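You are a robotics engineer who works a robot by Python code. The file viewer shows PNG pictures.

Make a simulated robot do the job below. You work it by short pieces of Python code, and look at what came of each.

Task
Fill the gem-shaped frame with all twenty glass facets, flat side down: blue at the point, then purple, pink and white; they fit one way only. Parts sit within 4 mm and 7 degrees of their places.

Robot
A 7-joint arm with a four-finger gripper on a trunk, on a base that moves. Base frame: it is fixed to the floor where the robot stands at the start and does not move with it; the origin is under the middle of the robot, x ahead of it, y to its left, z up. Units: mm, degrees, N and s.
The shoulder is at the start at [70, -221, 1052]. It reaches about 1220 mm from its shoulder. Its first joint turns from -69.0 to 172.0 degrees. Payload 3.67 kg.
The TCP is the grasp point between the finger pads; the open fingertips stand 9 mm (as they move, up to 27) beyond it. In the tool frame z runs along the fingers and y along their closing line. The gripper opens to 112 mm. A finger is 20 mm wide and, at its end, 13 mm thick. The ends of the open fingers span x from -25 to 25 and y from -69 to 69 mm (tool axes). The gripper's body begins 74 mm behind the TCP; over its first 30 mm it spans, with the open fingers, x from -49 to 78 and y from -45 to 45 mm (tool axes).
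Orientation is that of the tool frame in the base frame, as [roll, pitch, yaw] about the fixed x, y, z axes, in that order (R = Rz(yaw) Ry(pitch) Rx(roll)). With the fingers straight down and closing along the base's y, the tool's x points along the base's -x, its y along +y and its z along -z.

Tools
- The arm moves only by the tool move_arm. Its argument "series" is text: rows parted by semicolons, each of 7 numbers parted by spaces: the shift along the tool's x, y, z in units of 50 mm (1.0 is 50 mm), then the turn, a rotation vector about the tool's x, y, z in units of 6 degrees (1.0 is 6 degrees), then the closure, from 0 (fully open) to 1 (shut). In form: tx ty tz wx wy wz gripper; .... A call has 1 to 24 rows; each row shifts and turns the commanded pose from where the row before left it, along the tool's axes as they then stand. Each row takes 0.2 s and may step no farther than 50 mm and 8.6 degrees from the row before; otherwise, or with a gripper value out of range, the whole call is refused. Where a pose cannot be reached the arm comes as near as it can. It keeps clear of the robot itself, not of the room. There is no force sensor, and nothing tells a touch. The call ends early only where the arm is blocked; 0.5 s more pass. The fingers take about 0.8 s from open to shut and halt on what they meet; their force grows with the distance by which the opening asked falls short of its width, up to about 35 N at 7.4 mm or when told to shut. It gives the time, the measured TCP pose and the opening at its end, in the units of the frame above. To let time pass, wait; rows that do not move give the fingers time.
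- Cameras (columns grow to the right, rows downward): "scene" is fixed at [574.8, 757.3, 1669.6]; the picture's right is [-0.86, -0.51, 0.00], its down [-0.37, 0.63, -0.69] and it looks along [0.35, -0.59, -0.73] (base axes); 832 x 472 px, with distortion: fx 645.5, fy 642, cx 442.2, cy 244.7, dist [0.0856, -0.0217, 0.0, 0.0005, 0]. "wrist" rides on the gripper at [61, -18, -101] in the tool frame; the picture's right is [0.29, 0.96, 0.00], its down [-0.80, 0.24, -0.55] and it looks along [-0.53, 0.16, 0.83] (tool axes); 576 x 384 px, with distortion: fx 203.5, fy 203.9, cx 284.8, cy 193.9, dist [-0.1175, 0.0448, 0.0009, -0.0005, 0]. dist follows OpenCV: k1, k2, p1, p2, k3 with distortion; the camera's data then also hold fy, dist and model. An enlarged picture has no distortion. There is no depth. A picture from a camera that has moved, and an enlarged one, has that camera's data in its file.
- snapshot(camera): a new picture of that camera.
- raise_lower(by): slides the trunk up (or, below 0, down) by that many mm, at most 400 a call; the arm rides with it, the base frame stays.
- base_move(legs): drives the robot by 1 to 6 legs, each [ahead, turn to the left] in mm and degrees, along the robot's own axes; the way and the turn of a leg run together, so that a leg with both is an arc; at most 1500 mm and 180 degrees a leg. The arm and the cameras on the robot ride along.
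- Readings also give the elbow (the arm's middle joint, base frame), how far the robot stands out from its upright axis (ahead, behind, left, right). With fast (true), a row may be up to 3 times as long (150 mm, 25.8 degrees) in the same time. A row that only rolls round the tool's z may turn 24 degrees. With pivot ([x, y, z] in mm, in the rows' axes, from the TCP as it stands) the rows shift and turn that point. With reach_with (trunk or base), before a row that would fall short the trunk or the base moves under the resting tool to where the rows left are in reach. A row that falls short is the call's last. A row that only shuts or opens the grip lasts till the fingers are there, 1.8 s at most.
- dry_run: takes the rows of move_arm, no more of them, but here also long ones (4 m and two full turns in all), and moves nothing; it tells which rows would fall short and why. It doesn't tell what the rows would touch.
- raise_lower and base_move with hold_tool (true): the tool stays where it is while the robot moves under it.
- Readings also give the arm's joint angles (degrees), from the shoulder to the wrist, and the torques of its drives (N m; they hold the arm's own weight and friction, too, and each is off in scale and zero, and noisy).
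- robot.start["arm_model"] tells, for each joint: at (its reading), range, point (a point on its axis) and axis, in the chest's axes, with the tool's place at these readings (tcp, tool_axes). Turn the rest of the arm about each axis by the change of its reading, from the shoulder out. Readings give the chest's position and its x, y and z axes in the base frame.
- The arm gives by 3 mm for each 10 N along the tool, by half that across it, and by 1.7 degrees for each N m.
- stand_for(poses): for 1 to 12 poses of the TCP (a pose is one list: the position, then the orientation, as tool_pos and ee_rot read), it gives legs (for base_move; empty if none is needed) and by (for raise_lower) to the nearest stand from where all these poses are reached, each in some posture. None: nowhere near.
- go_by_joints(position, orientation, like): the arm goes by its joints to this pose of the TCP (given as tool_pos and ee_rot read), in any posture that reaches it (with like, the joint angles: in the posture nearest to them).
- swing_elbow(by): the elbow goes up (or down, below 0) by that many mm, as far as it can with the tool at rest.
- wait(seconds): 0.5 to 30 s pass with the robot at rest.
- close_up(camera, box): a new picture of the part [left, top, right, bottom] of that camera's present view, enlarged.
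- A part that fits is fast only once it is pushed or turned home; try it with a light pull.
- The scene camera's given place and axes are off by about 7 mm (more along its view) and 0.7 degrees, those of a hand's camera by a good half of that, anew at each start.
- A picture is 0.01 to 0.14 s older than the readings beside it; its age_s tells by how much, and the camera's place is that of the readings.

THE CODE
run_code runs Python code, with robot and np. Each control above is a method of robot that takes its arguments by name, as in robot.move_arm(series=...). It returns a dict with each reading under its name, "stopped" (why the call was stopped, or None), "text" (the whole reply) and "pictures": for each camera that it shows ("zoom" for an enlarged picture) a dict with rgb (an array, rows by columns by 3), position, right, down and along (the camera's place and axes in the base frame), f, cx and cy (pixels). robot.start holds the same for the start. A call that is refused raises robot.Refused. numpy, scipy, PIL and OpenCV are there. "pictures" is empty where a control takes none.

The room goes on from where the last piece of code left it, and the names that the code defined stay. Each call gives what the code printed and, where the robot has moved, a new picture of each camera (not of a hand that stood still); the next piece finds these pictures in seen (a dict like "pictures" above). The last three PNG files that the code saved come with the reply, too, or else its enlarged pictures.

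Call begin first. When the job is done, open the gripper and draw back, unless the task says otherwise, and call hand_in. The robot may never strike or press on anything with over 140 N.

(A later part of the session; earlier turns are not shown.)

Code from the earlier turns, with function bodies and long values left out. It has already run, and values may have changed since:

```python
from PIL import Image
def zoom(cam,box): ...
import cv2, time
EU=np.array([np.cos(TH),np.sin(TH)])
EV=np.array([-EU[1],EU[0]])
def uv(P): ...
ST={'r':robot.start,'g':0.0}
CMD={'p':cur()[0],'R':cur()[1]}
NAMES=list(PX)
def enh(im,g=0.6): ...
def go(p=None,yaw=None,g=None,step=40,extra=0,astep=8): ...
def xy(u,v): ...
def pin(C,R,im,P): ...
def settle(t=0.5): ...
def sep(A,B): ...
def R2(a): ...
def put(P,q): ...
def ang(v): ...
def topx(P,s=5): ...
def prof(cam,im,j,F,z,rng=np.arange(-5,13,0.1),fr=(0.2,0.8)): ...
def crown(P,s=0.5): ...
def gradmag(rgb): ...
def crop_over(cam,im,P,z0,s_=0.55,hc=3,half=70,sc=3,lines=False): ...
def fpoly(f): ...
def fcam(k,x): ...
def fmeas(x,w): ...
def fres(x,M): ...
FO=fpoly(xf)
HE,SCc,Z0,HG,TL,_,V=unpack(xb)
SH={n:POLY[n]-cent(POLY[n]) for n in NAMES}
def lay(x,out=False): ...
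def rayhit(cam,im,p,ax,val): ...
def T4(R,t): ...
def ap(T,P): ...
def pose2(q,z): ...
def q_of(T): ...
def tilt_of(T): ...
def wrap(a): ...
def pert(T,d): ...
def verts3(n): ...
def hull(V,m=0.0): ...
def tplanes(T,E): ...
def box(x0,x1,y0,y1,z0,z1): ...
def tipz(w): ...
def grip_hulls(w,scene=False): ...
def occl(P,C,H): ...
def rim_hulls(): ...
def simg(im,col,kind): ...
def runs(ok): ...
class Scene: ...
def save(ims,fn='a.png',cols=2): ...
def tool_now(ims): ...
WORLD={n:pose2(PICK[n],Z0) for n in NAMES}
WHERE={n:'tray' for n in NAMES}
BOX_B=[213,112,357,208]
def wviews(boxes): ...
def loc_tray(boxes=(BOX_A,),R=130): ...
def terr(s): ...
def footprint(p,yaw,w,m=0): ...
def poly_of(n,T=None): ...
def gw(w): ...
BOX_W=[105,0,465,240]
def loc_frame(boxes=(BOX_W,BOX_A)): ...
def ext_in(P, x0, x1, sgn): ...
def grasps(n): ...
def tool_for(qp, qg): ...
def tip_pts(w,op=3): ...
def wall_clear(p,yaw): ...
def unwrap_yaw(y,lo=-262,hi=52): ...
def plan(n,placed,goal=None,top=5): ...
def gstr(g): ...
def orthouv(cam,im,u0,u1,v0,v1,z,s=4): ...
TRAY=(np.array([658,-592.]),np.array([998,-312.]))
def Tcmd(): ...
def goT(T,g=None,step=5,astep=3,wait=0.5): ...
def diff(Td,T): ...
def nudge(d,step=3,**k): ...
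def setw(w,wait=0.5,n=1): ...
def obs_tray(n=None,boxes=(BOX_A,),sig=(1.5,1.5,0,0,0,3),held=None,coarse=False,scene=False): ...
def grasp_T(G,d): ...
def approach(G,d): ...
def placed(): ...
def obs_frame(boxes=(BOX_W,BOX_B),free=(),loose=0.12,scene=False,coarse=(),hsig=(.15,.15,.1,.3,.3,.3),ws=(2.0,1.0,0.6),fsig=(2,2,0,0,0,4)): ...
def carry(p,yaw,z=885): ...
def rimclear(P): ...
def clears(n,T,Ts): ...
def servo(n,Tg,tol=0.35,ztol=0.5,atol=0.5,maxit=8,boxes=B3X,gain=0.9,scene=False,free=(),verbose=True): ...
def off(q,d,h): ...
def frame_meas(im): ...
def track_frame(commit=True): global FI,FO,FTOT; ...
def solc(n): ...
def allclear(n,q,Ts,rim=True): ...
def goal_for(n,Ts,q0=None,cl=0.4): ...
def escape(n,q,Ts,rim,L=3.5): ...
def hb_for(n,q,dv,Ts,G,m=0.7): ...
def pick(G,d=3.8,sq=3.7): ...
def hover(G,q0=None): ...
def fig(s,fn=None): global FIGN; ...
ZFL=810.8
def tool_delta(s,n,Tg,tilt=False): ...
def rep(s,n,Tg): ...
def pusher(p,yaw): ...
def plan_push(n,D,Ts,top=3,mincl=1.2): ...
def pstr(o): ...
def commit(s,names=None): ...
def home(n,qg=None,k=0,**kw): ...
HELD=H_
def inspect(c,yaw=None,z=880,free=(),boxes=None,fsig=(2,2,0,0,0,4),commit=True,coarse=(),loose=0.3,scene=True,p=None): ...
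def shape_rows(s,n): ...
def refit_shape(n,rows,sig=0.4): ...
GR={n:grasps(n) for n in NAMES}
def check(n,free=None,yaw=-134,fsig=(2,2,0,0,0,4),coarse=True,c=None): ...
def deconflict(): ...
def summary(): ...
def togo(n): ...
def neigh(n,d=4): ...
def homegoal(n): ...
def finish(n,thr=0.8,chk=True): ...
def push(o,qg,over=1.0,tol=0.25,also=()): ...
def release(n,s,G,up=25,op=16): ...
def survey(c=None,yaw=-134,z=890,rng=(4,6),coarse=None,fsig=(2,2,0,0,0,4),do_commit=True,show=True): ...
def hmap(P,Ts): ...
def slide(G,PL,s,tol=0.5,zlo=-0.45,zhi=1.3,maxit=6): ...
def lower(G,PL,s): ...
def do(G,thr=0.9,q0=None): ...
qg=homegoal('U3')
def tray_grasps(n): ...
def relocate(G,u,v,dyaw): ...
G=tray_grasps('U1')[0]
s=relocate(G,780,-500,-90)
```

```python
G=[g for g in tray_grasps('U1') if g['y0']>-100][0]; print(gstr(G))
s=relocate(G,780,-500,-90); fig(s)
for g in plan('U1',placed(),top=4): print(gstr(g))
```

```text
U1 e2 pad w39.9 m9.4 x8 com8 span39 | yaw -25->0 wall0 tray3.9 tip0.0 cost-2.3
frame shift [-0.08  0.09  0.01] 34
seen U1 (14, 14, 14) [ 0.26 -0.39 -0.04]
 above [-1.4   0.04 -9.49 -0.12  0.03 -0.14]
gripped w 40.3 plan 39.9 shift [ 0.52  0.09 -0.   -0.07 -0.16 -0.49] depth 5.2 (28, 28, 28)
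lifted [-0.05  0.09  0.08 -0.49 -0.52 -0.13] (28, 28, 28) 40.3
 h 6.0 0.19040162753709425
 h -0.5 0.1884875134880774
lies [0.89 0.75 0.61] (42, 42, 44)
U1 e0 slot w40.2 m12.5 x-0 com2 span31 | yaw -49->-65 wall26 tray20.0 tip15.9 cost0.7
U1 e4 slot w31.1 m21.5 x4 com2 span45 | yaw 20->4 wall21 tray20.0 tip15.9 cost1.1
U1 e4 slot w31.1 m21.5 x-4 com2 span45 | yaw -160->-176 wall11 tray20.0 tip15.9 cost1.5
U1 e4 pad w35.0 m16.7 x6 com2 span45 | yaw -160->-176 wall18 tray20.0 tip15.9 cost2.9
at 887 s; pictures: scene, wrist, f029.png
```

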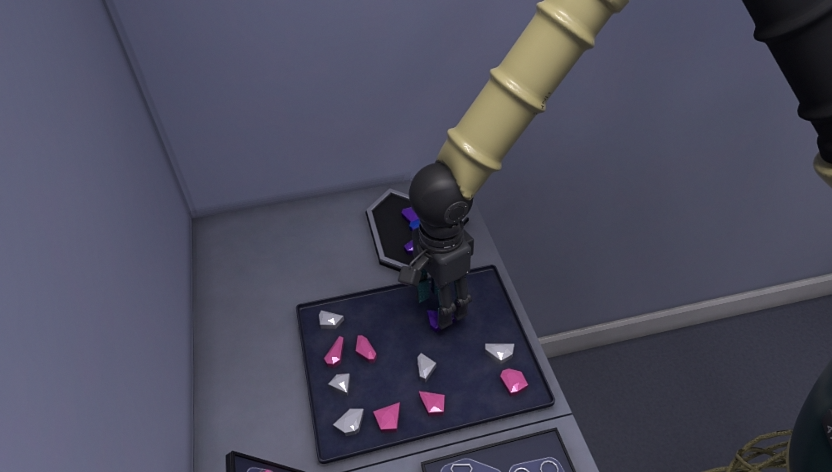

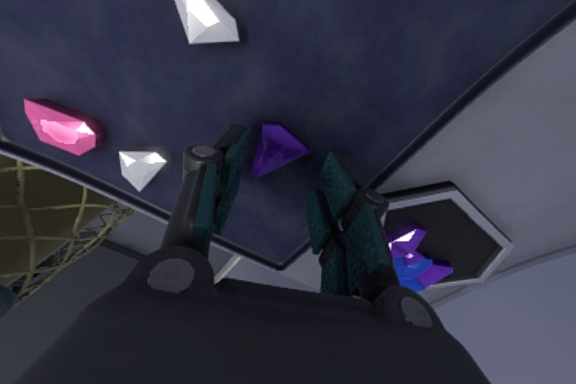

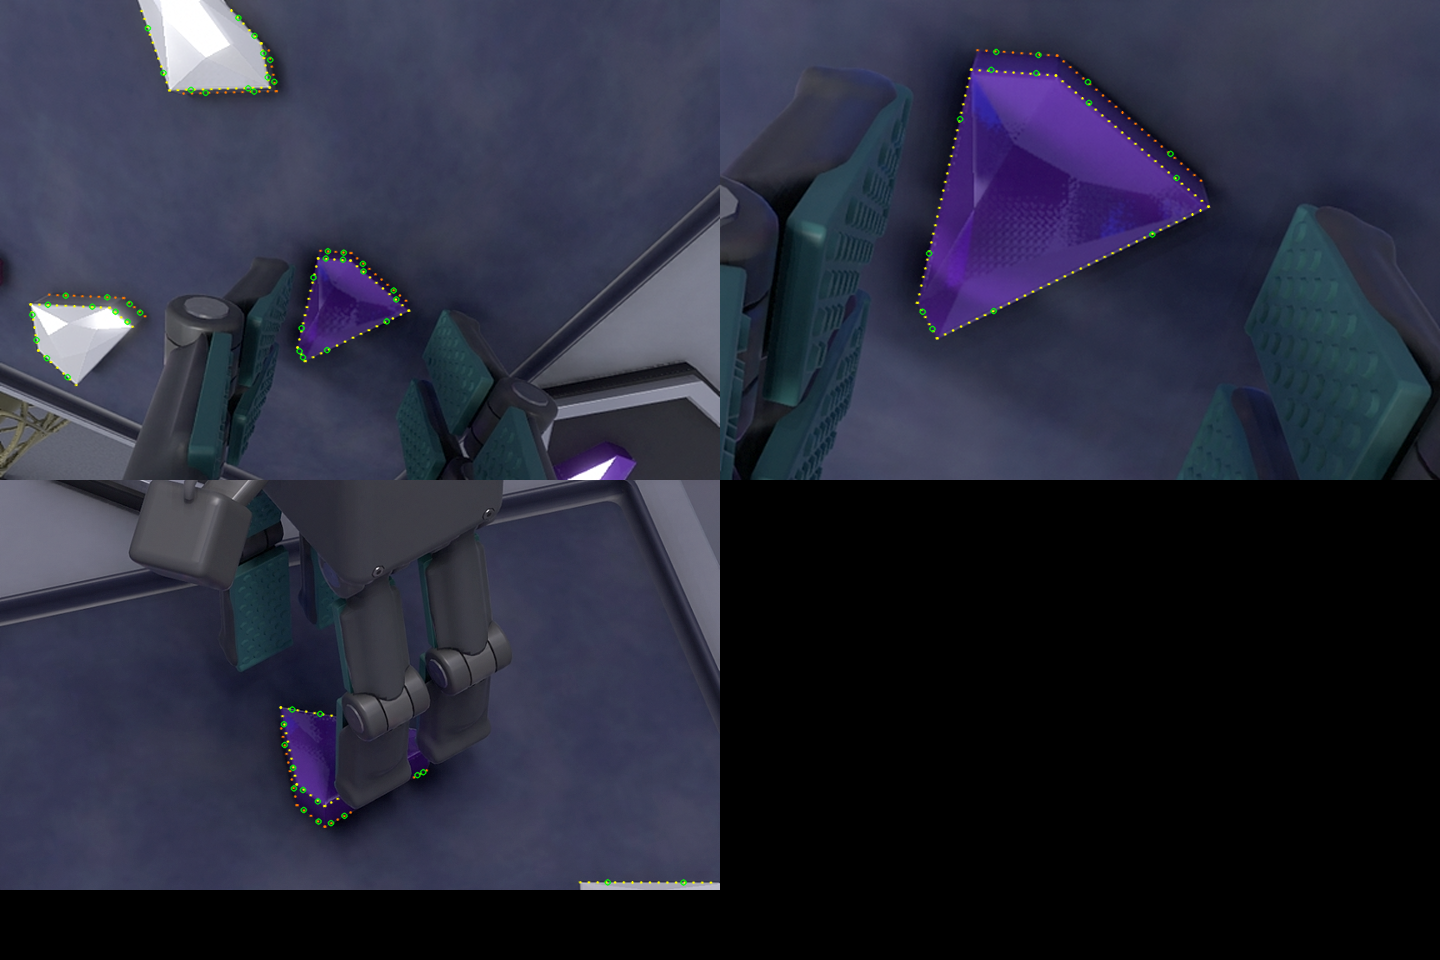

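```python
G=plan('U1',placed())[0]; s=do(G)
```

```text
U1 e0 slot w40.2 m12.5 x-0 com2 span31 | yaw -49->-65 wall26 tray20.0 tip15.9 cost0.7
frame shift [-0.06  0.06  0.  ] 28
seen U1 (14, 14, 14) [-0.07 -0.   -0.15]
 above [ -0.43  -0.84 -10.78  -0.01   0.37   0.17]
gripped w 39.2 plan 40.2 shift [-1.11  0.25  0.02 -0.1  -0.12 -1.23] depth 3.9 (20, 20, 20)
lifted [-0.02 -0.01  0.05 -0.1  -0.6  -0.07] (20, 20, 20) 39.2
goal off nominal uv [-1.09  0.81] -0.0 {'B1': 0.73, 'U3': 0.36, 'r0': 0.65} hb 9.9 escape uv [ 2.85 -2.04] 2.5
t 916.4 pos [1098.3, 0.4, 865.6] rot [-179.8, 0.3, 116.9] w 39.2 q [143.1, 36.8, 1.8, 93.2, 140.2, 51.8, -82.8] elb uvz [ 387. -680.] 1362.2 err [1.74 0.99 2.15] [-0.36  0.04  0.2 ]
  e [-2.73  0.32 -5.53  0.73  0.26 -0.19] h 22.5 {'r0': 0.46} 20 (26, 26, 32)
  e [-0.56 -0.09 -0.43  0.28  0.03 -0.25] h 17.4 {'r0': 0.98} 16 (26, 26, 32)
  e uv [1.21 0.76] [ 1.37  0.41 -0.02  0.24] h 9.4 {'r0': -0.43} 22 (25, 28, 32)
  e uv [-0.42 -0.1 ] [-0.51  0.06  0.02 -0.24] h 10.5 {'B1': 0.95, 'U3': 0.31, 'r0': 0.9} 24 (27, 28, 32)
frame shift [ 0.02 -0.05 -0.  ] 36
fit {'B1': '44/46', 'B2': '21/40', 'B3': '30/40', 'U1': '71/74', 'B4': '87/94', 'U2': '38/50', 'U3': '48/52', 'B5': '54/60', 'U4': '50/62', 'U5': '52/58'} cam [ 0.03 -0.71  0.23]
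B3 -1.0 0.1 0.2° | B2 -1.1 0.1 0.0° | B1 -1.5 0.3 0.0° | B5 -0.8 0.4 0.2° | B4 -1.3 0.7 1.0° | U2 -1.2 -0.1 -0.3° | U1 7.3 0.9 2.6° | U3 -1.5 1.1 1.7° | U4 -0.5 -0.1 0.0° | U5 -1.5 -0.1 -0.1°
left uv [-8.6  -0.27]
at 932 s; pictures: scene, wrist, f030.png, f031.png
```

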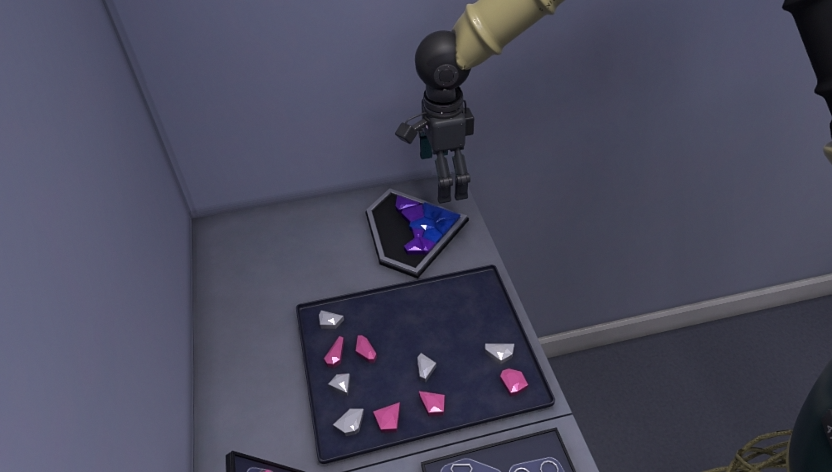

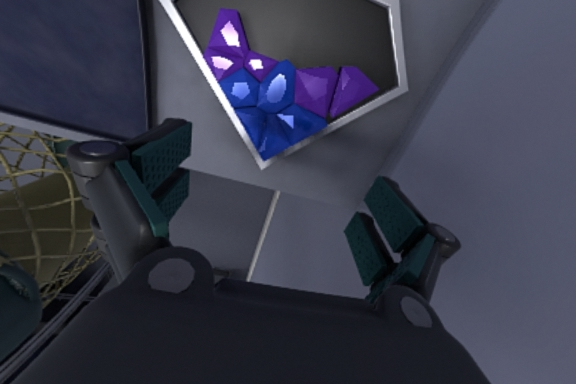

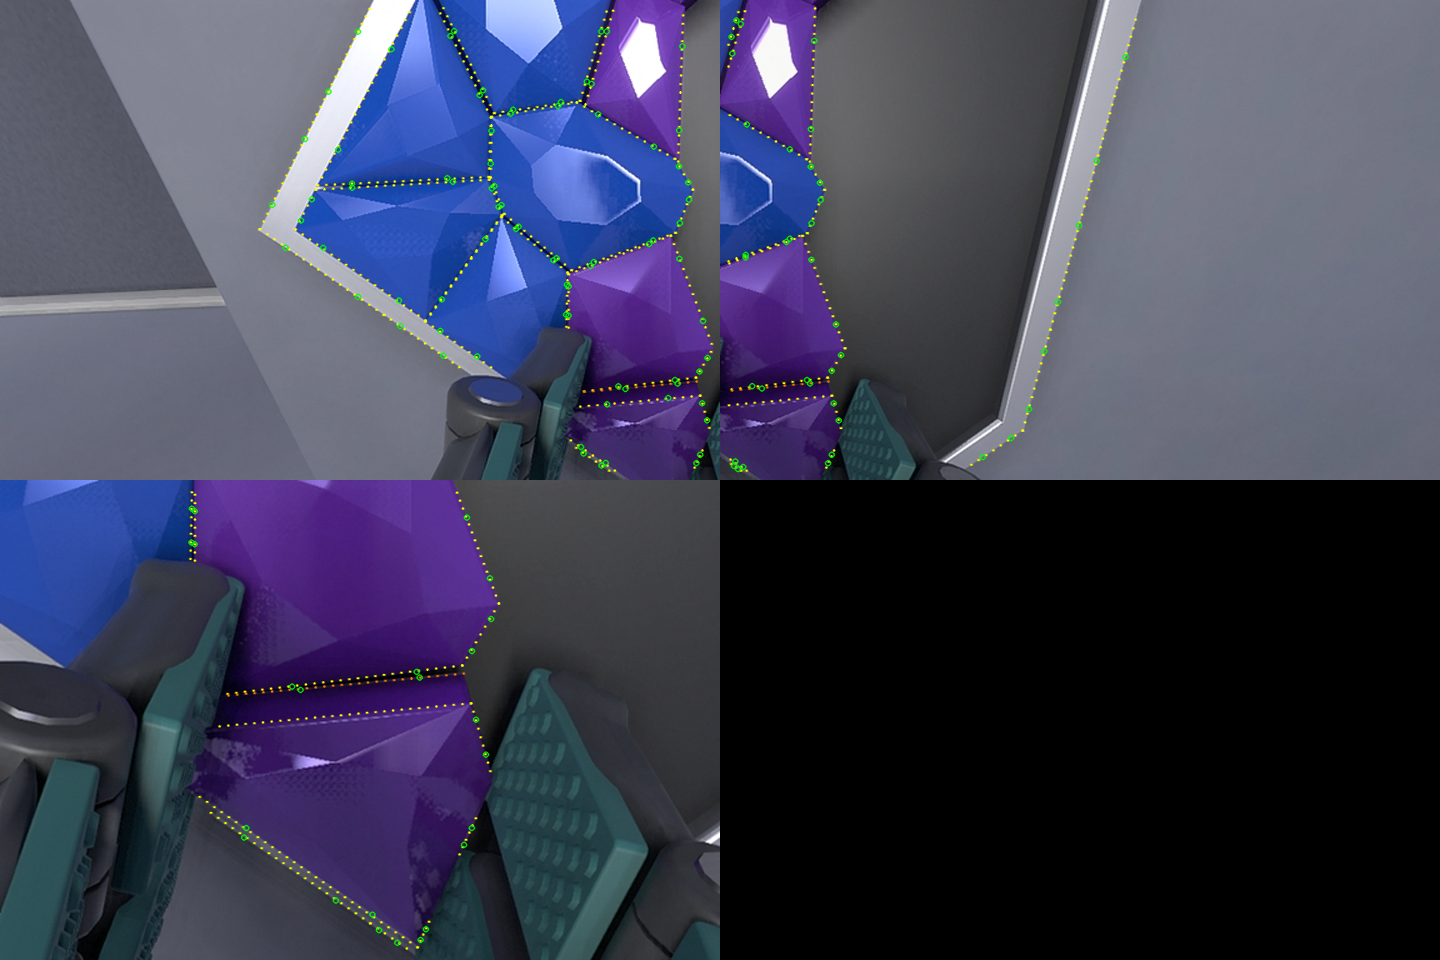

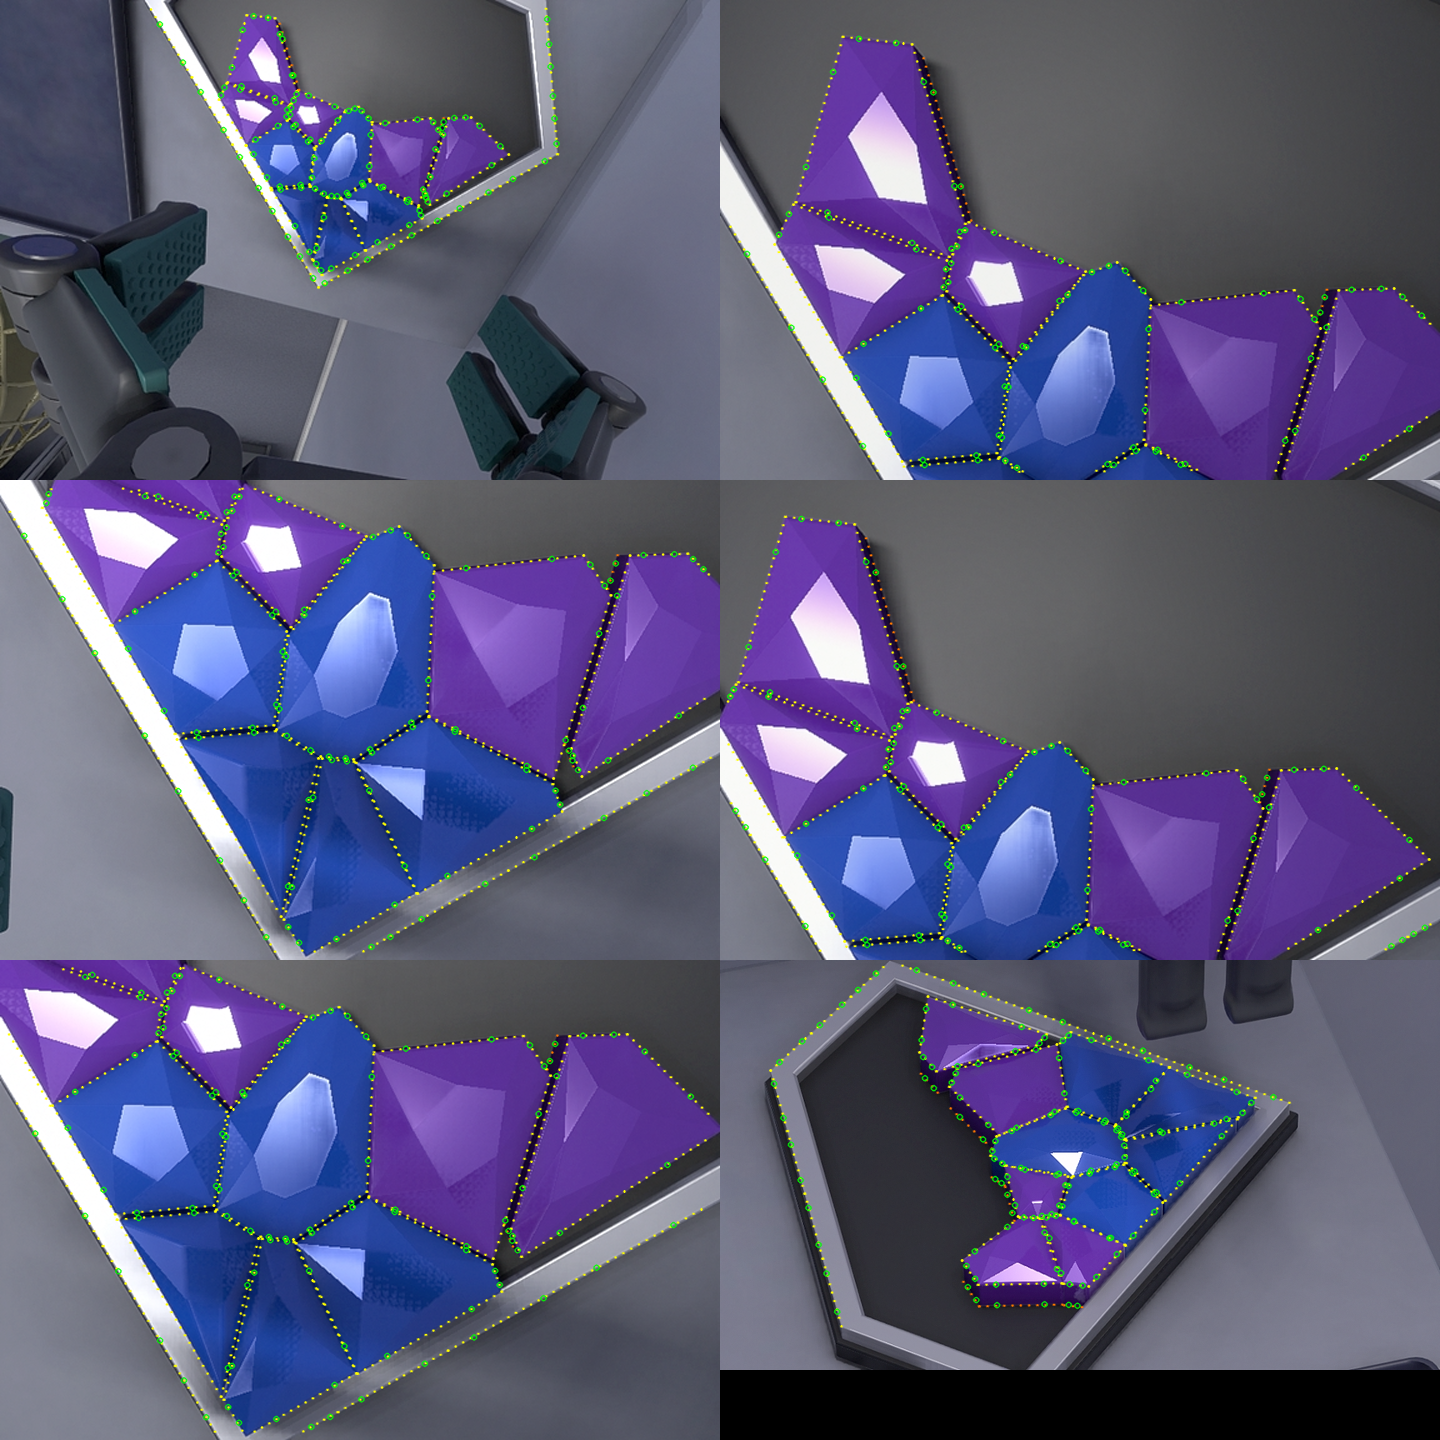

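```python
def fig(s,fn=None,idx=None):
    global FIGN
    FIGN+=1
    idx=range(len(s.views)) if idx is None else idx
    save([s.show(i,1.25 if s.views[i]['kind']=='wrist' else 0.865) for i in idx],fn or 'f%03d.png'%FIGN)
def topview(s,fn=None,sc=5,lines=True):
    # rectified mosaic of the wrist zooms at girdle height
    global FIGN
    FIGN+=1
    U,Vv=np.meshgrid(np.arange(860,655,-1/sc),np.arange(-600,-850,-1/sc),indexing='ij'); P=np.c_[U.ravel()[:,None]*EU+Vv.ravel()[:,None]*EV,np.full(U.size,ZFL+HG)]
    out=np.zeros(U.shape+(3,),np.uint8)
    for v in sorted([v for v in s.views if v['kind']=='wrist'],key=lambda v:v['im']['f']):
        im=v['im']; px=pin(*s.cams['wrist'],im,P).reshape(U.shape+(2,)).astype(np.float32); ok=(px[...,0]>1)&(px[...,0]<574)&(px[...,1]>1)&(px[...,1]<382)
        out[ok]=cv2.remap(im['rgb'],px[...,0],px[...,1],cv2.INTER_CUBIC)[ok]
    out=enh(out,0.8)
    if lines:
        for m in placed():
            Q=topx(poly_of(m),sc)
            for a,b in zip(Q,np.roll(Q,-1,0)):
                for t in np.linspace(0,1,int(np.linalg.norm(b-a)/12)+2): cv2.circle(out,tuple(np.int32((a+t*(b-a))*16)),12,(255,255,0) if m[0]!='W' else (255,0,0),-1,cv2.LINE_AA,4)
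    Image.fromarray(out).save(fn or 'f%03d.png'%FIGN)
s=home('U1',homegoal('U1'),over=0.8); s=survey(z=920,coarse=('U1',)); topview(s)
for n in ['P3','P4','P1','P5','P2']: print(n,' || '.join(gstr(g) for g in plan(n,placed(),top=2)))
```

```text
to go uv [-8.6  -0.27] -2.6
  U1 edge 0 face -y yaw -62 lever -3.8 clear 6.0 L 8.6 ang 20 cost -0.1
  U1 edge 0 face -y yaw -62 lever -3.8 clear 6.0 L 8.6 ang 20 cost -0.1
  U1 edge 0 face -y yaw -62 lever -3.8 clear 6.0 L 8.6 ang 20 cost -0.1
  push rem 8.4(h6.4) 7.4(h7.0) 5.3(h6.8) 3.4(h6.7) 1.4(h6.6) -0.1(h7.2)
frame shift [ 0.02 -0.04  0.01] 36
fit {'B1': '44/46', 'B2': '21/40', 'B3': '30/40', 'U1': '46/48', 'B4': '88/94', 'U2': '36/48', 'U3': '42/52', 'B5': '46/50', 'U4': '51/62', 'U5': '52/58'} cam [ 0.34 -1.42  0.35]
B3 -0.9 0.2 0.2° | B2 -1.0 0.1 -0.1° | B1 -1.5 0.4 -0.1° | B5 -0.7 0.4 0.1° | B4 -1.3 0.8 1.1° | U2 -1.2 -0.0 -0.0° | U1 -1.0 1.4 2.3° | U3 -1.5 1.4 1.3° | U4 -0.5 -0.0 0.1° | U5 -1.5 -0.1 -0.0°
P3 
P4 P4 e4 slot w29.3 m12.7 x0 com3 span29 | yaw -34->-147 wall169 tray11.5 tip15.9 cost0.8 || P4 e2 slot w29.9 m18.2 x0 com3 span39 | yaw -159->-272 wall126 tray2.4 tip15.9 cost1.7
P1 
P5 P5 e0 pad w32.4 m6.8 x-2 com7 span32 | yaw -34->-204 wall34 tray5.1 tip15.9 cost5.0 || P5 e0 pad w32.4 m6.8 x2 com7 span32 | yaw -214->-24 wall69 tray5.1 tip15.9 cost5.0
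P2 P2 e3 pad w25.1 m10.8 x12 com2 span32 | yaw -208->-71 wall103 tray3.0 tip15.9 cost4.0 || P2 e3 pad w25.1 m10.8 x-12 com2 span32 | yaw -28->-251 wall56 tray3.0 tip15.9 cost4.0
at 965 s; pictures: scene, wrist, f032.png
```

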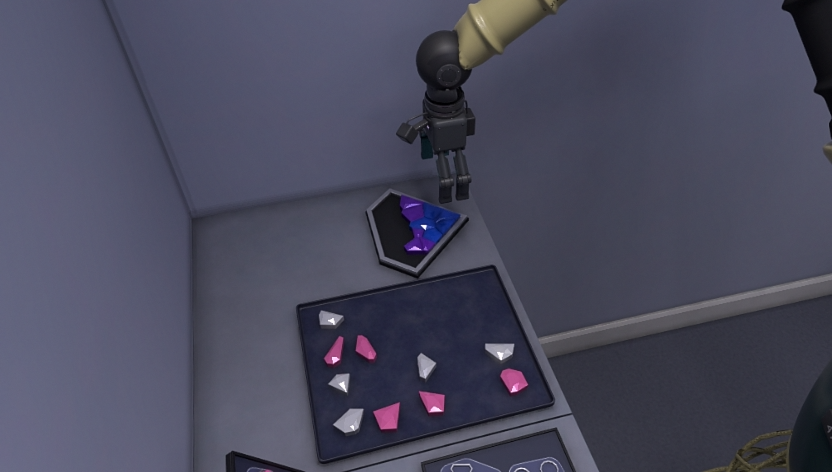

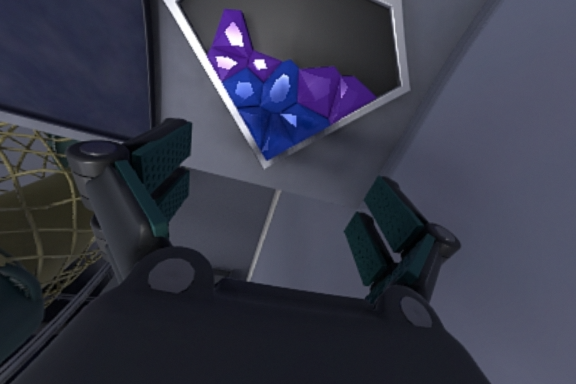

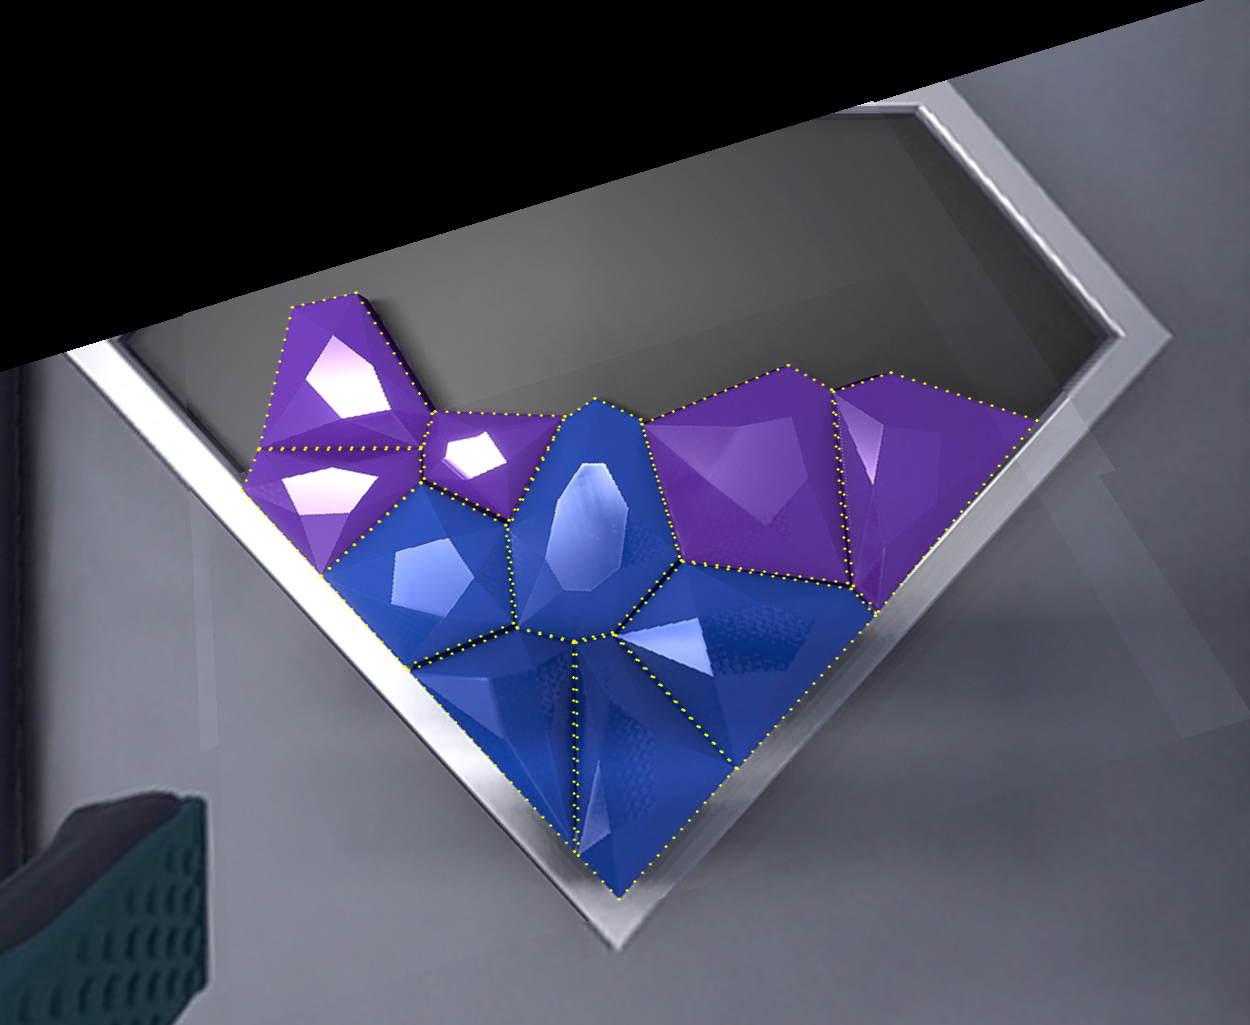

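```python
def release(n,s,G,up=25,op=1.2):
    q=q_of(s.Ts[n]); w=ST['r']['width']; setw(w+op,wait=1.0); print(' opened to',ST['r']['width'],'from',w)
    del HELD[n]; WORLD[n]=pose2(q,ZFL); WHERE[n]='frame'; ST['relq']=q
    ST['relim']=zoom('wrist',BOX_B)
    setw(w+7,wait=0.5); nudge([0,0,up],step=5,wait=0)
def do(G,q0=None,op=1.2,d=3.3):
    n=G['n']; print(gstr(G)); s=pick(G,d); s,PL=hover(G,q0); s=lower(G,PL,s); s=slide(G,PL,s); im=s.show(2,1.25)
    release(n,s,G,op=op); s=survey(z=930,rng=(6,9),coarse=(n,)+neigh(n)); D=homegoal(n)[:2]-WORLD[n][:2,3]; dq=q_of(WORLD[n])-ST['relq']
    print('drop shift uv',uv(dq[None,:2])[0],round(wrap(dq[2]),1),'left uv',uv(D[None])[0])
    save([im,cv2.resize(enh(ST['relim']['rgb'],0.8),None,fx=1.25,fy=1.25)],'r%03d.png'%FIGN); topview(s); return s
G=plan('P4',placed())[0]; s=do(G)
```

```text
P4 e4 slot w29.3 m12.7 x0 com3 span29 | yaw -34->-147 wall169 tray11.5 tip15.9 cost0.8
frame shift [-0.06  0.07  0.02] 32
seen P4 (14, 14, 14) [ 0.03  0.04 -0.07]
 above [ 0.08 -0.6  -8.9   0.03  0.   -0.07]
gripped w 29.5 plan 29.3 shift [-0.16 -0.6  -0.04 -0.09 -0.02 -0.64] depth 2.7 (28, 28, 28)
lifted [-0.12 -0.04  0.22  0.37 -0.48  0.06] (28, 28, 28) 29.5
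goal off nominal uv [-0.63 -0.64] -0.08 {'U2': 0.33, 'U5': 0.35, 'r3': 1.64, 'r4': 0.63} hb 8.7 escape uv [3.05 1.72] 2.5
t 995.0 pos [1012.8, 122.8, 863.3] rot [179.9, 0.3, 33.5] w 29.5 q [143.2, 27.7, 6.5, 103.0, 142.2, 46.0, 12.6] elb uvz [ 434. -617.] 1396.9 err [ 1.5   3.16 -1.75] [-0.25  0.2   0.16]
  e [-1.56 -2.33 -1.73  0.26 -0.19  0.06] h 18.7 {'r3': -3.82, 'r4': 2.9} 24 (20, 26, 38)
  e [-0.61  0.65  0.36  0.16 -0.   -0.55] h 16.6 {'U2': 2.01, 'U5': 1.73, 'r3': -1.1, 'r4': 2.05} 16 (26, 28, 38)
  e uv [-0.58  0.22] [ 0.02 -0.06 -0.1   0.29] h 9.5 {'U5': 2.62, 'r3': -1.85, 'r4': 1.87} 21 (27, 30, 38)
  e uv [-0.03 -1.6 ] [-0.09 -0.1  -0.15 -0.3 ] h 8.8 {'U2': 1.71, 'U5': 1.83, 'r3': 0.34, 'r4': -0.47} 23 (25, 28, 38)
  e uv [-1.14 -0.29] [ 1.   -0.12 -0.17 -0.26] h 7.7 {'U2': 0.93, 'U5': 0.82, 'r3': 0.61, 'r4': 1.26} 21 (31, 32, 38)
  e uv [ 0.43 -0.58] [-1.1  -0.11 -0.23  0.22] h 9.8 {'U2': 0.79, 'U5': 0.81, 'r3': 1.51, 'r4': -0.18} 34 (25, 28, 38)
  e uv [ 0.33 -0.12] [-0.54 -0.15 -0.22  0.21] h 9.3 {'U2': 0.4, 'U5': 0.39, 'r3': 1.79, 'r4': 0.23} 34 (25, 28, 38)
 opened to 30.9 from 29.4
frame shift [ 0.03 -0.05  0.  ] 36
fit {'B1': '35/38', 'B2': '19/32', 'B3': '24/40', 'U1': '60/62', 'B4': '72/86', 'U2': '46/50', 'U3': '42/48', 'B5': '42/56', 'U4': '50/62', 'P4': '40/40', 'U5': '57/64'} cam [ 0.85 -1.07  0.27]
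B3 -0.7 0.1 0.2° | B2 -1.2 -0.0 0.0° | B1 -1.5 0.3 0.0° | B5 -1.1 -0.0 0.3° | B4 -1.4 0.6 1.5° | U2 -0.9 -0.5 0.0° | U1 -1.2 1.2 2.0° | U3 -1.4 1.4 1.4° | U4 -0.5 -0.5 1.0° | U5 -1.6 -0.4 -0.1° | P4 -0.7 -1.0 -0.2°
drop shift uv [ 0.27 -0.52] 0.1 left uv [-0.83  0.1 ]
at 1016 s; pictures: scene, wrist, r032.png, f033.png
```

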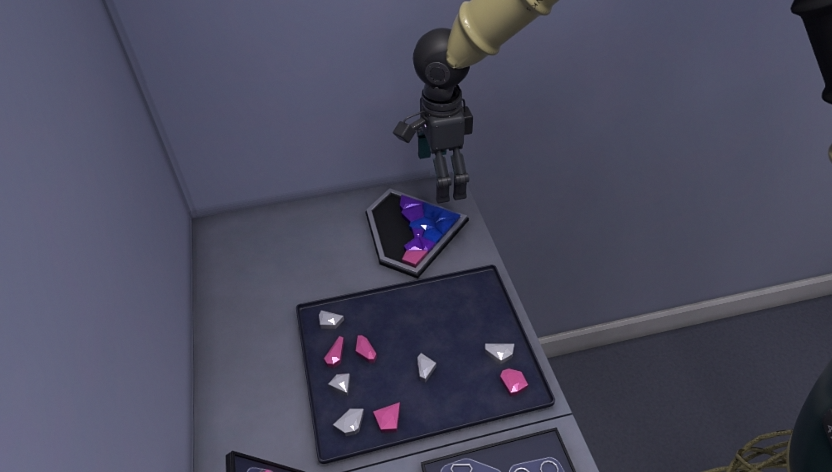

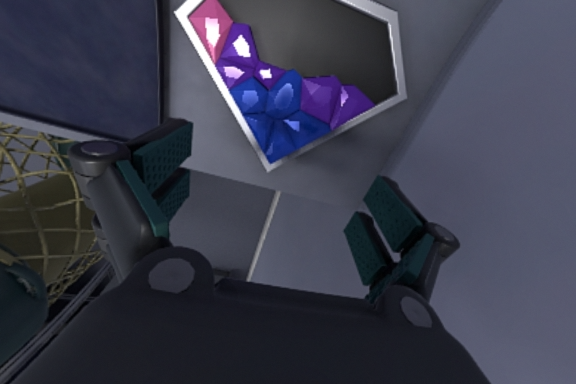

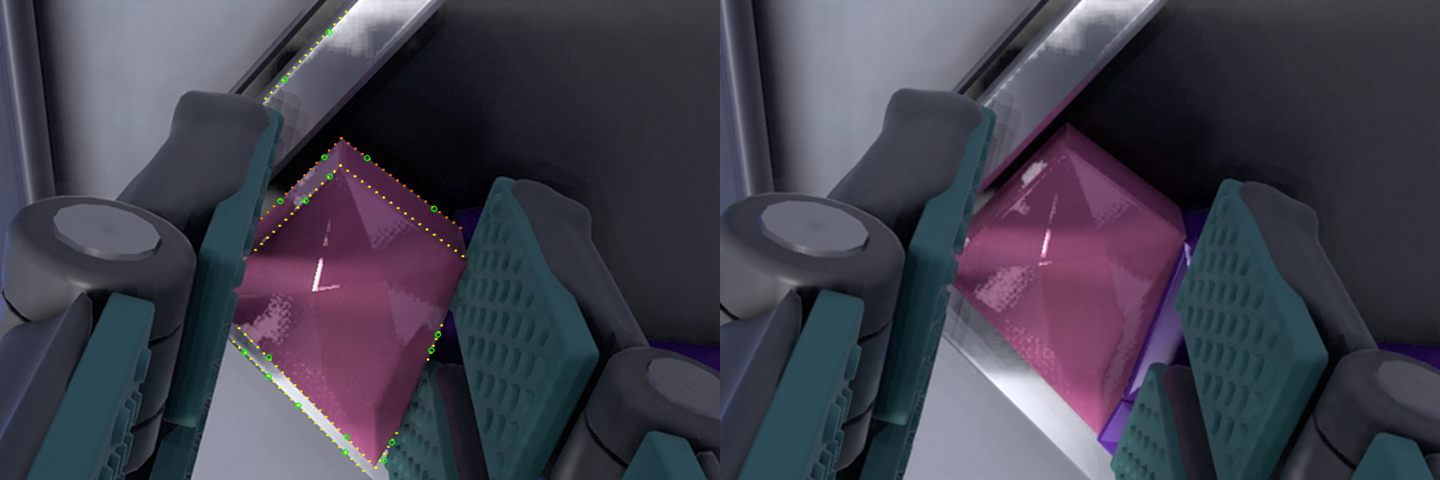

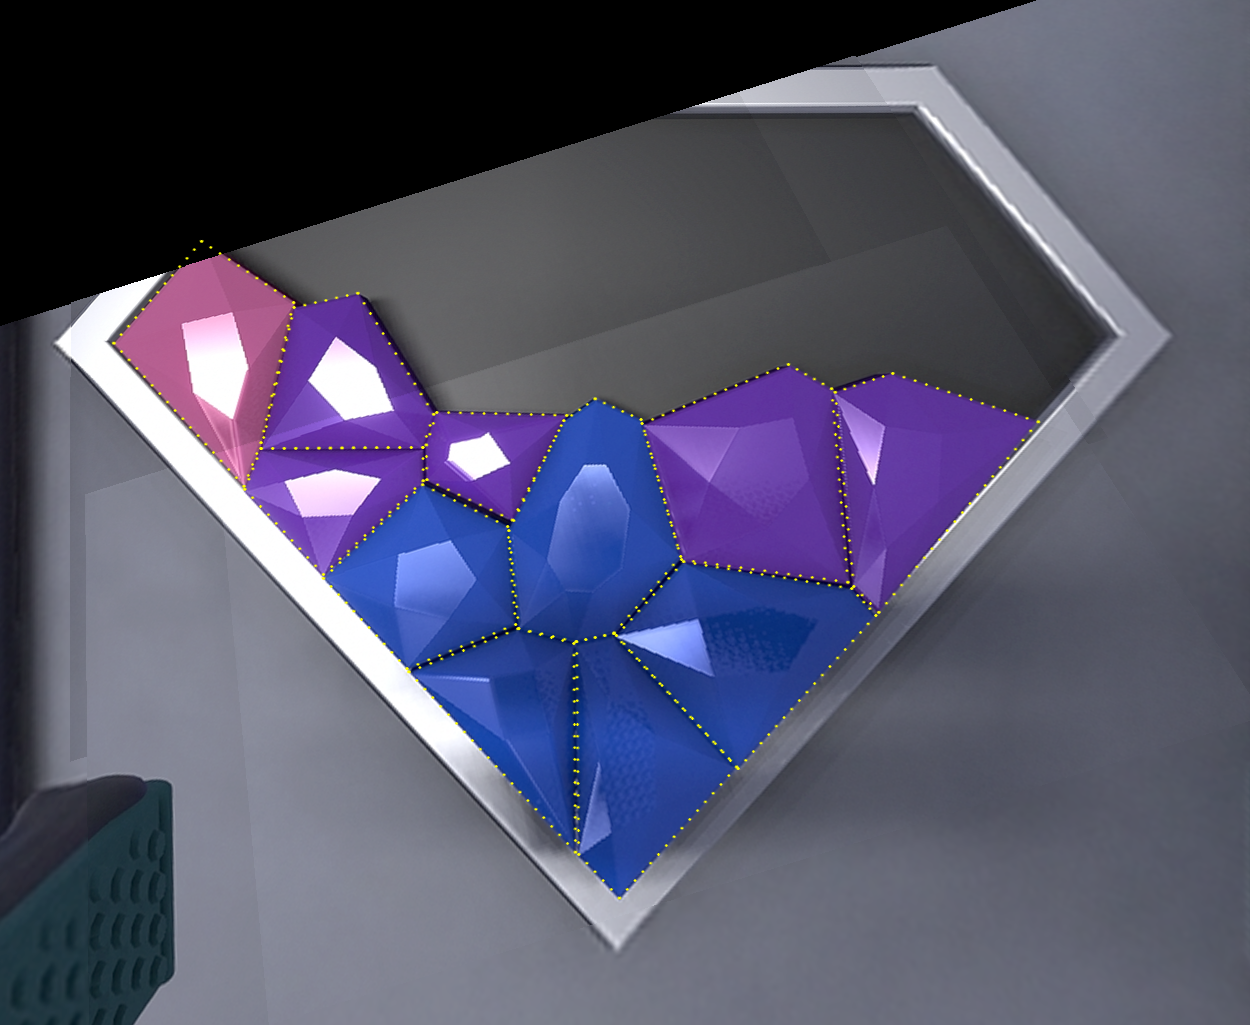

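```python
_survey=survey
def survey(c=None,**k):
    c=FO.mean(0)-8*EU if c is None else c
    return _survey(c,**k)
gs=plan('P2',placed(),top=4); [print(gstr(g)) for g in gs]
G=[g for g in gs if g['y1']>-200][0]; s=do(G)
```

```text
P2 e3 pad w25.1 m10.8 x12 com2 span32 | yaw -208->-71 wall103 tray3.0 tip15.9 cost4.0
P2 e3 pad w25.1 m10.8 x-12 com2 span32 | yaw -28->-251 wall56 tray3.0 tip15.9 cost4.0
P2 e3 pad w25.1 m12.3 x10 com2 span34 | yaw -208->-71 wall105 tray2.0 tip15.9 cost4.3
P2 e3 pad w25.1 m12.3 x-10 com2 span34 | yaw -28->-251 wall58 tray2.0 tip15.9 cost4.3
P2 e3 pad w25.1 m10.8 x12 com2 span32 | yaw -208->-71 wall103 tray3.0 tip15.9 cost4.0
frame shift [0.22 0.06 0.05] 8
seen P2 (18, 18, 18) [ 0.03  0.03 -0.18]
 above [ -0.25  -1.04 -10.16   0.09   0.29   0.09]
gripped w 24.7 plan 25.1 shift [ 0.25  0.66  0.01  0.11  0.   -0.19] depth 3.8 (36, 36, 36)
lifted [-0.02 -0.05  0.13  0.19 -0.32  0.03] (36, 36, 36) 24.7
goal off nominal uv [-0.97 -0.33] 1.19 {'B4': 0.39, 'U4': 0.33, 'U5': 0.41} hb 9.8 escape uv [ 3.48 -0.34] 2.5
t 1049.5 pos [1057.1, 70.1, 865.2] rot [-179.8, 0.2, 111.2] w 25.3 q [142.7, 31.5, 4.1, 98.1, 141.9, 48.6, -71.2] elb uvz [ 416. -648.] 1381.5 err [2.06 1.82 1.64] [-0.26  0.12  0.46]
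  e [-2.98 -1.44 -3.6   0.02 -0.31 -0.54] h 20.6 {} 30 (46, 46, 46)
  e [ 0.54 -0.37  0.84 -0.11 -0.27 -0.04] h 16.2 {'U5': 1.93} 26 (46, 46, 46)
  e uv [0.28 0.68] [ 0.77 -0.11 -0.23 -0.09] h 9.9 {'B4': 2.29, 'U5': 2.93} 26 (46, 46, 46)
  e uv [-2.21 -0.84] [-1.5  -0.12 -0.24 -0.08] h 11.3 {'B4': 2.55, 'U4': 2.52, 'U5': 0.82} 26 (46, 46, 46)
  e uv [0.09 0.09] [-0.53 -0.29 -0.04  0.05] h 10.4 {'B4': 0.15, 'U4': 0.22, 'U5': 0.46} 24 (46, 46, 46)
 opened to 26.4 from 25.3
frame shift [ 0.05 -0.04 -0.01] 36
fit {'B1': '29/32', 'B2': '22/32', 'B3': '24/40', 'U1': '62/64', 'P2': '78/80', 'B4': '82/94', 'U2': '44/60', 'U3': '47/68', 'B5': '39/46', 'U4': '46/60', 'P4': '56/58', 'U5': '53/58'} cam [ 0.78 -0.51  0.86]
B3 -0.6 0.1 0.4° | B2 -1.3 -0.1 -0.1° | B1 -1.4 0.3 0.1° | B5 -1.0 0.1 -0.1° | B4 -1.4 0.5 1.3° | U2 -0.9 -0.5 0.2° | U1 -0.9 1.1 2.1° | U3 -1.6 0.5 1.4° | U4 -0.8 -0.5 1.2° | U5 -1.6 -0.4 0.1° | P4 -0.7 -1.0 -0.1° | P2 -1.2 -0.4 1.0°
drop shift uv [-0.18 -0.02] -0.1 left uv [-0.33  0.13]
at 1067 s; pictures: scene, wrist, r033.png, f034.png
```

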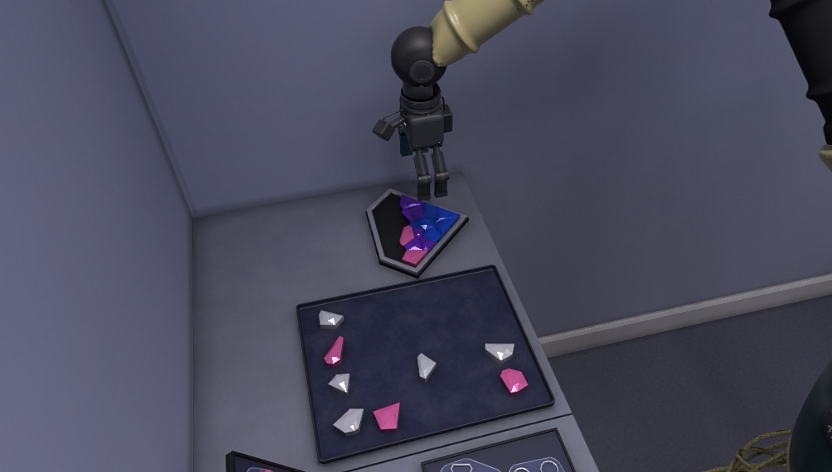

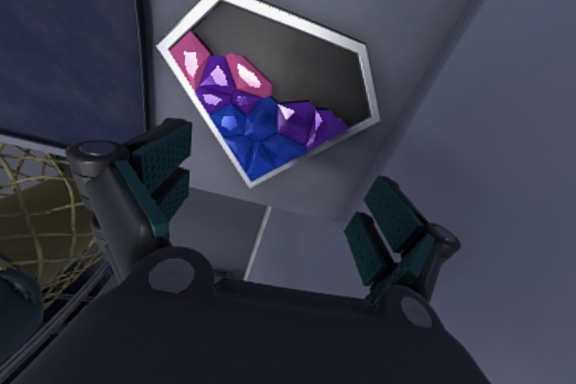

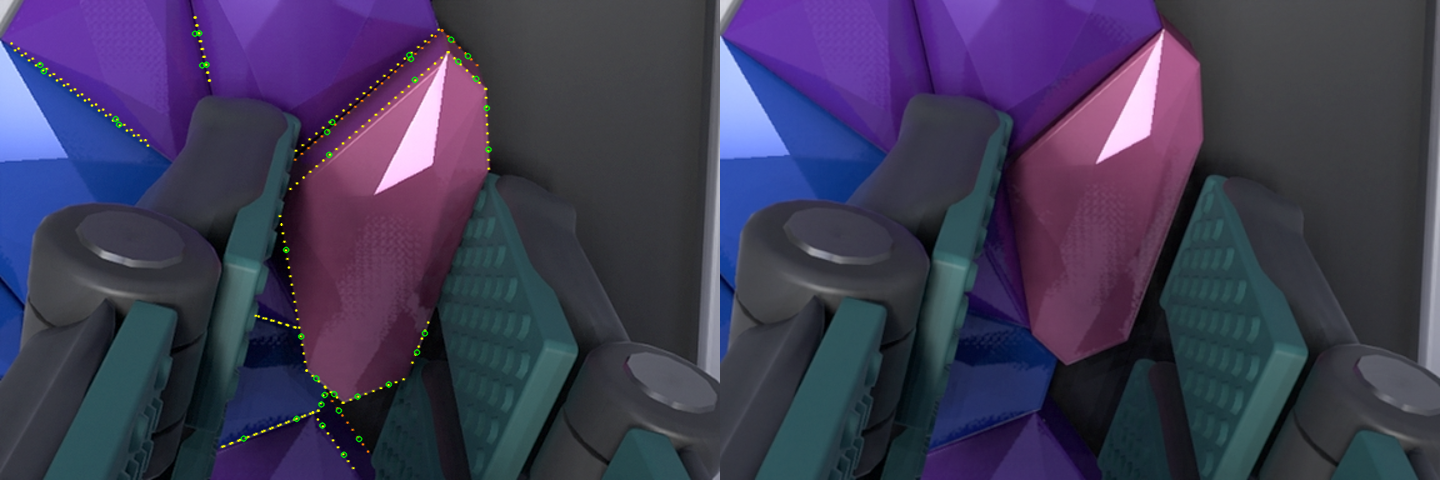

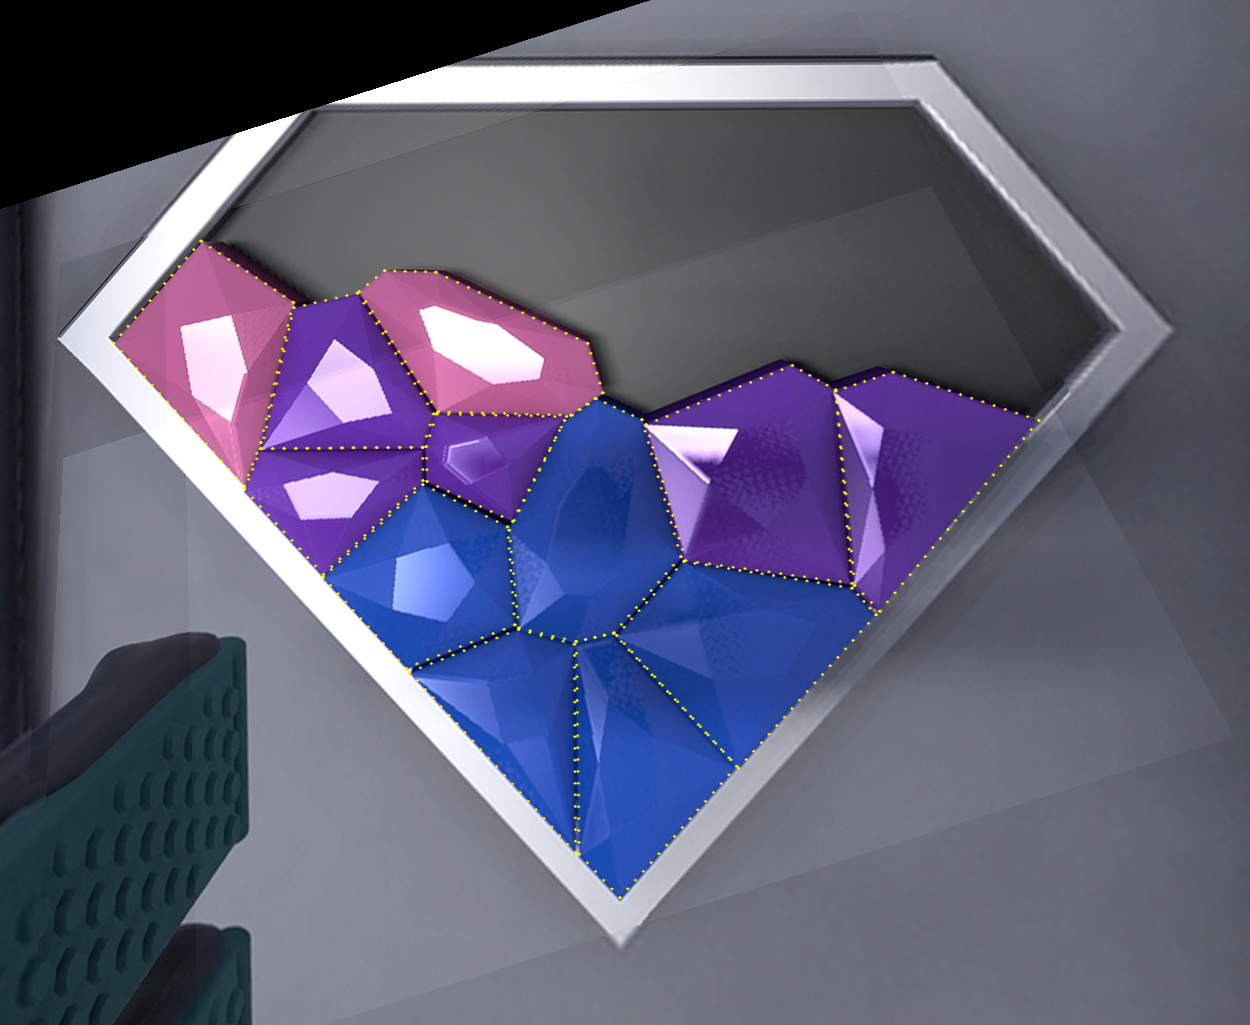

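```python
def options(n,q,top=8):
    out=[]; qp=q_of(WORLD[n]); others=[poly_of(m) for m in NAMES if m!=n and WHERE[m]=='tray']
    for g in GR[n]:
        p0,y0=tool_for(qp,g['q']); p1,y1=tool_for(q,g['q']); Y0,Y1=unwrap_yaw(y0),unwrap_yaw(y1)
        if not Y1: continue
        wc=wall_clear(p1,y1); F=footprint(p0,y0,g['wo']+6); cl=min([sep(f,o) for f in F for o in others]+[20]); t=uv(np.vstack(F)); cl=min(cl,(t-TRAY[0]).min(),(TRAY[1]-t).min())
        tip=hmap(tip_pts(g['w'])@R2(y1+180).T+p1,placed()).max()-ZFL
        out.append(dict(g,y0=Y0[0] if Y0 else y0,y1=Y1[0],p0=p0,p1=p1,wc=wc,cl=cl if Y0 else -99,tip=tip,cost=0.3*max(tip-6,0)-0.5*min(g['m'],9)+0.4*g['com']+max(0,15-wc)*0.5+(0 if g['kind']=='slot' else 0.7)+0.05*abs(g['q'][0])))
    out.sort(key=lambda g:g['cost']); [print(gstr(g)) for g in out[:top]]; return out
qP3=homegoal('P3')+np.r_[xy(0.56,0.83)*12,0]; print(clears('P3',pose2(qP3,ZFL),placed()),clears('P3',pose2(goal_for('P3',placed()),ZFL),placed()))
o=options('P3',qP3,10); print(); [print(gstr(g)) for g in tray_grasps('P3')[:4]]
```

```text
{'U1': 2.65} {'U1': 0.38, 'r0': 0.4, 'r1': 1.61}
P3 e1 slot w32.5 m16.9 x-4 com7 span41 | yaw -242->-93 wall17 tray-1.4 tip15.9 cost1.4
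P3 e2 pad w37.7 m9.2 x-10 com6 span33 | yaw -128->22 wall15 tray-5.7 tip15.9 cost2.0
P3 e2 pad w37.7 m9.2 x10 com6 span33 | yaw 52->-158 wall15 tray-99.0 tip15.9 cost2.0
P3 e1 pad w36.9 m16.2 x2 com7 span41 | yaw -242->-93 wall15 tray-1.5 tip15.9 cost2.0
P3 e2 pad w37.7 m11.2 x-8 com6 span35 | yaw -128->22 wall15 tray-4.1 tip15.9 cost2.1
P3 e2 pad w37.7 m11.2 x8 com6 span35 | yaw 52->-158 wall15 tray-99.0 tip15.9 cost2.1
P3 e2 pad w37.7 m13.2 x-6 com6 span37 | yaw -128->22 wall14 tray-3.9 tip15.9 cost2.4
P3 e2 pad w37.7 m13.2 x6 com6 span37 | yaw 52->-158 wall14 tray-99.0 tip15.9 cost2.4
P3 e1 pad w36.9 m14.2 x4 com7 span39 | yaw -242->-93 wall14 tray-1.5 tip15.9 cost2.6
P3 e1 pad w36.9 m15.8 x-16 com7 span33 | yaw -242->-93 wall27 tray-1.5 tip15.9 cost2.7
at 1067 s; pictures: none, as the robot has not moved
```

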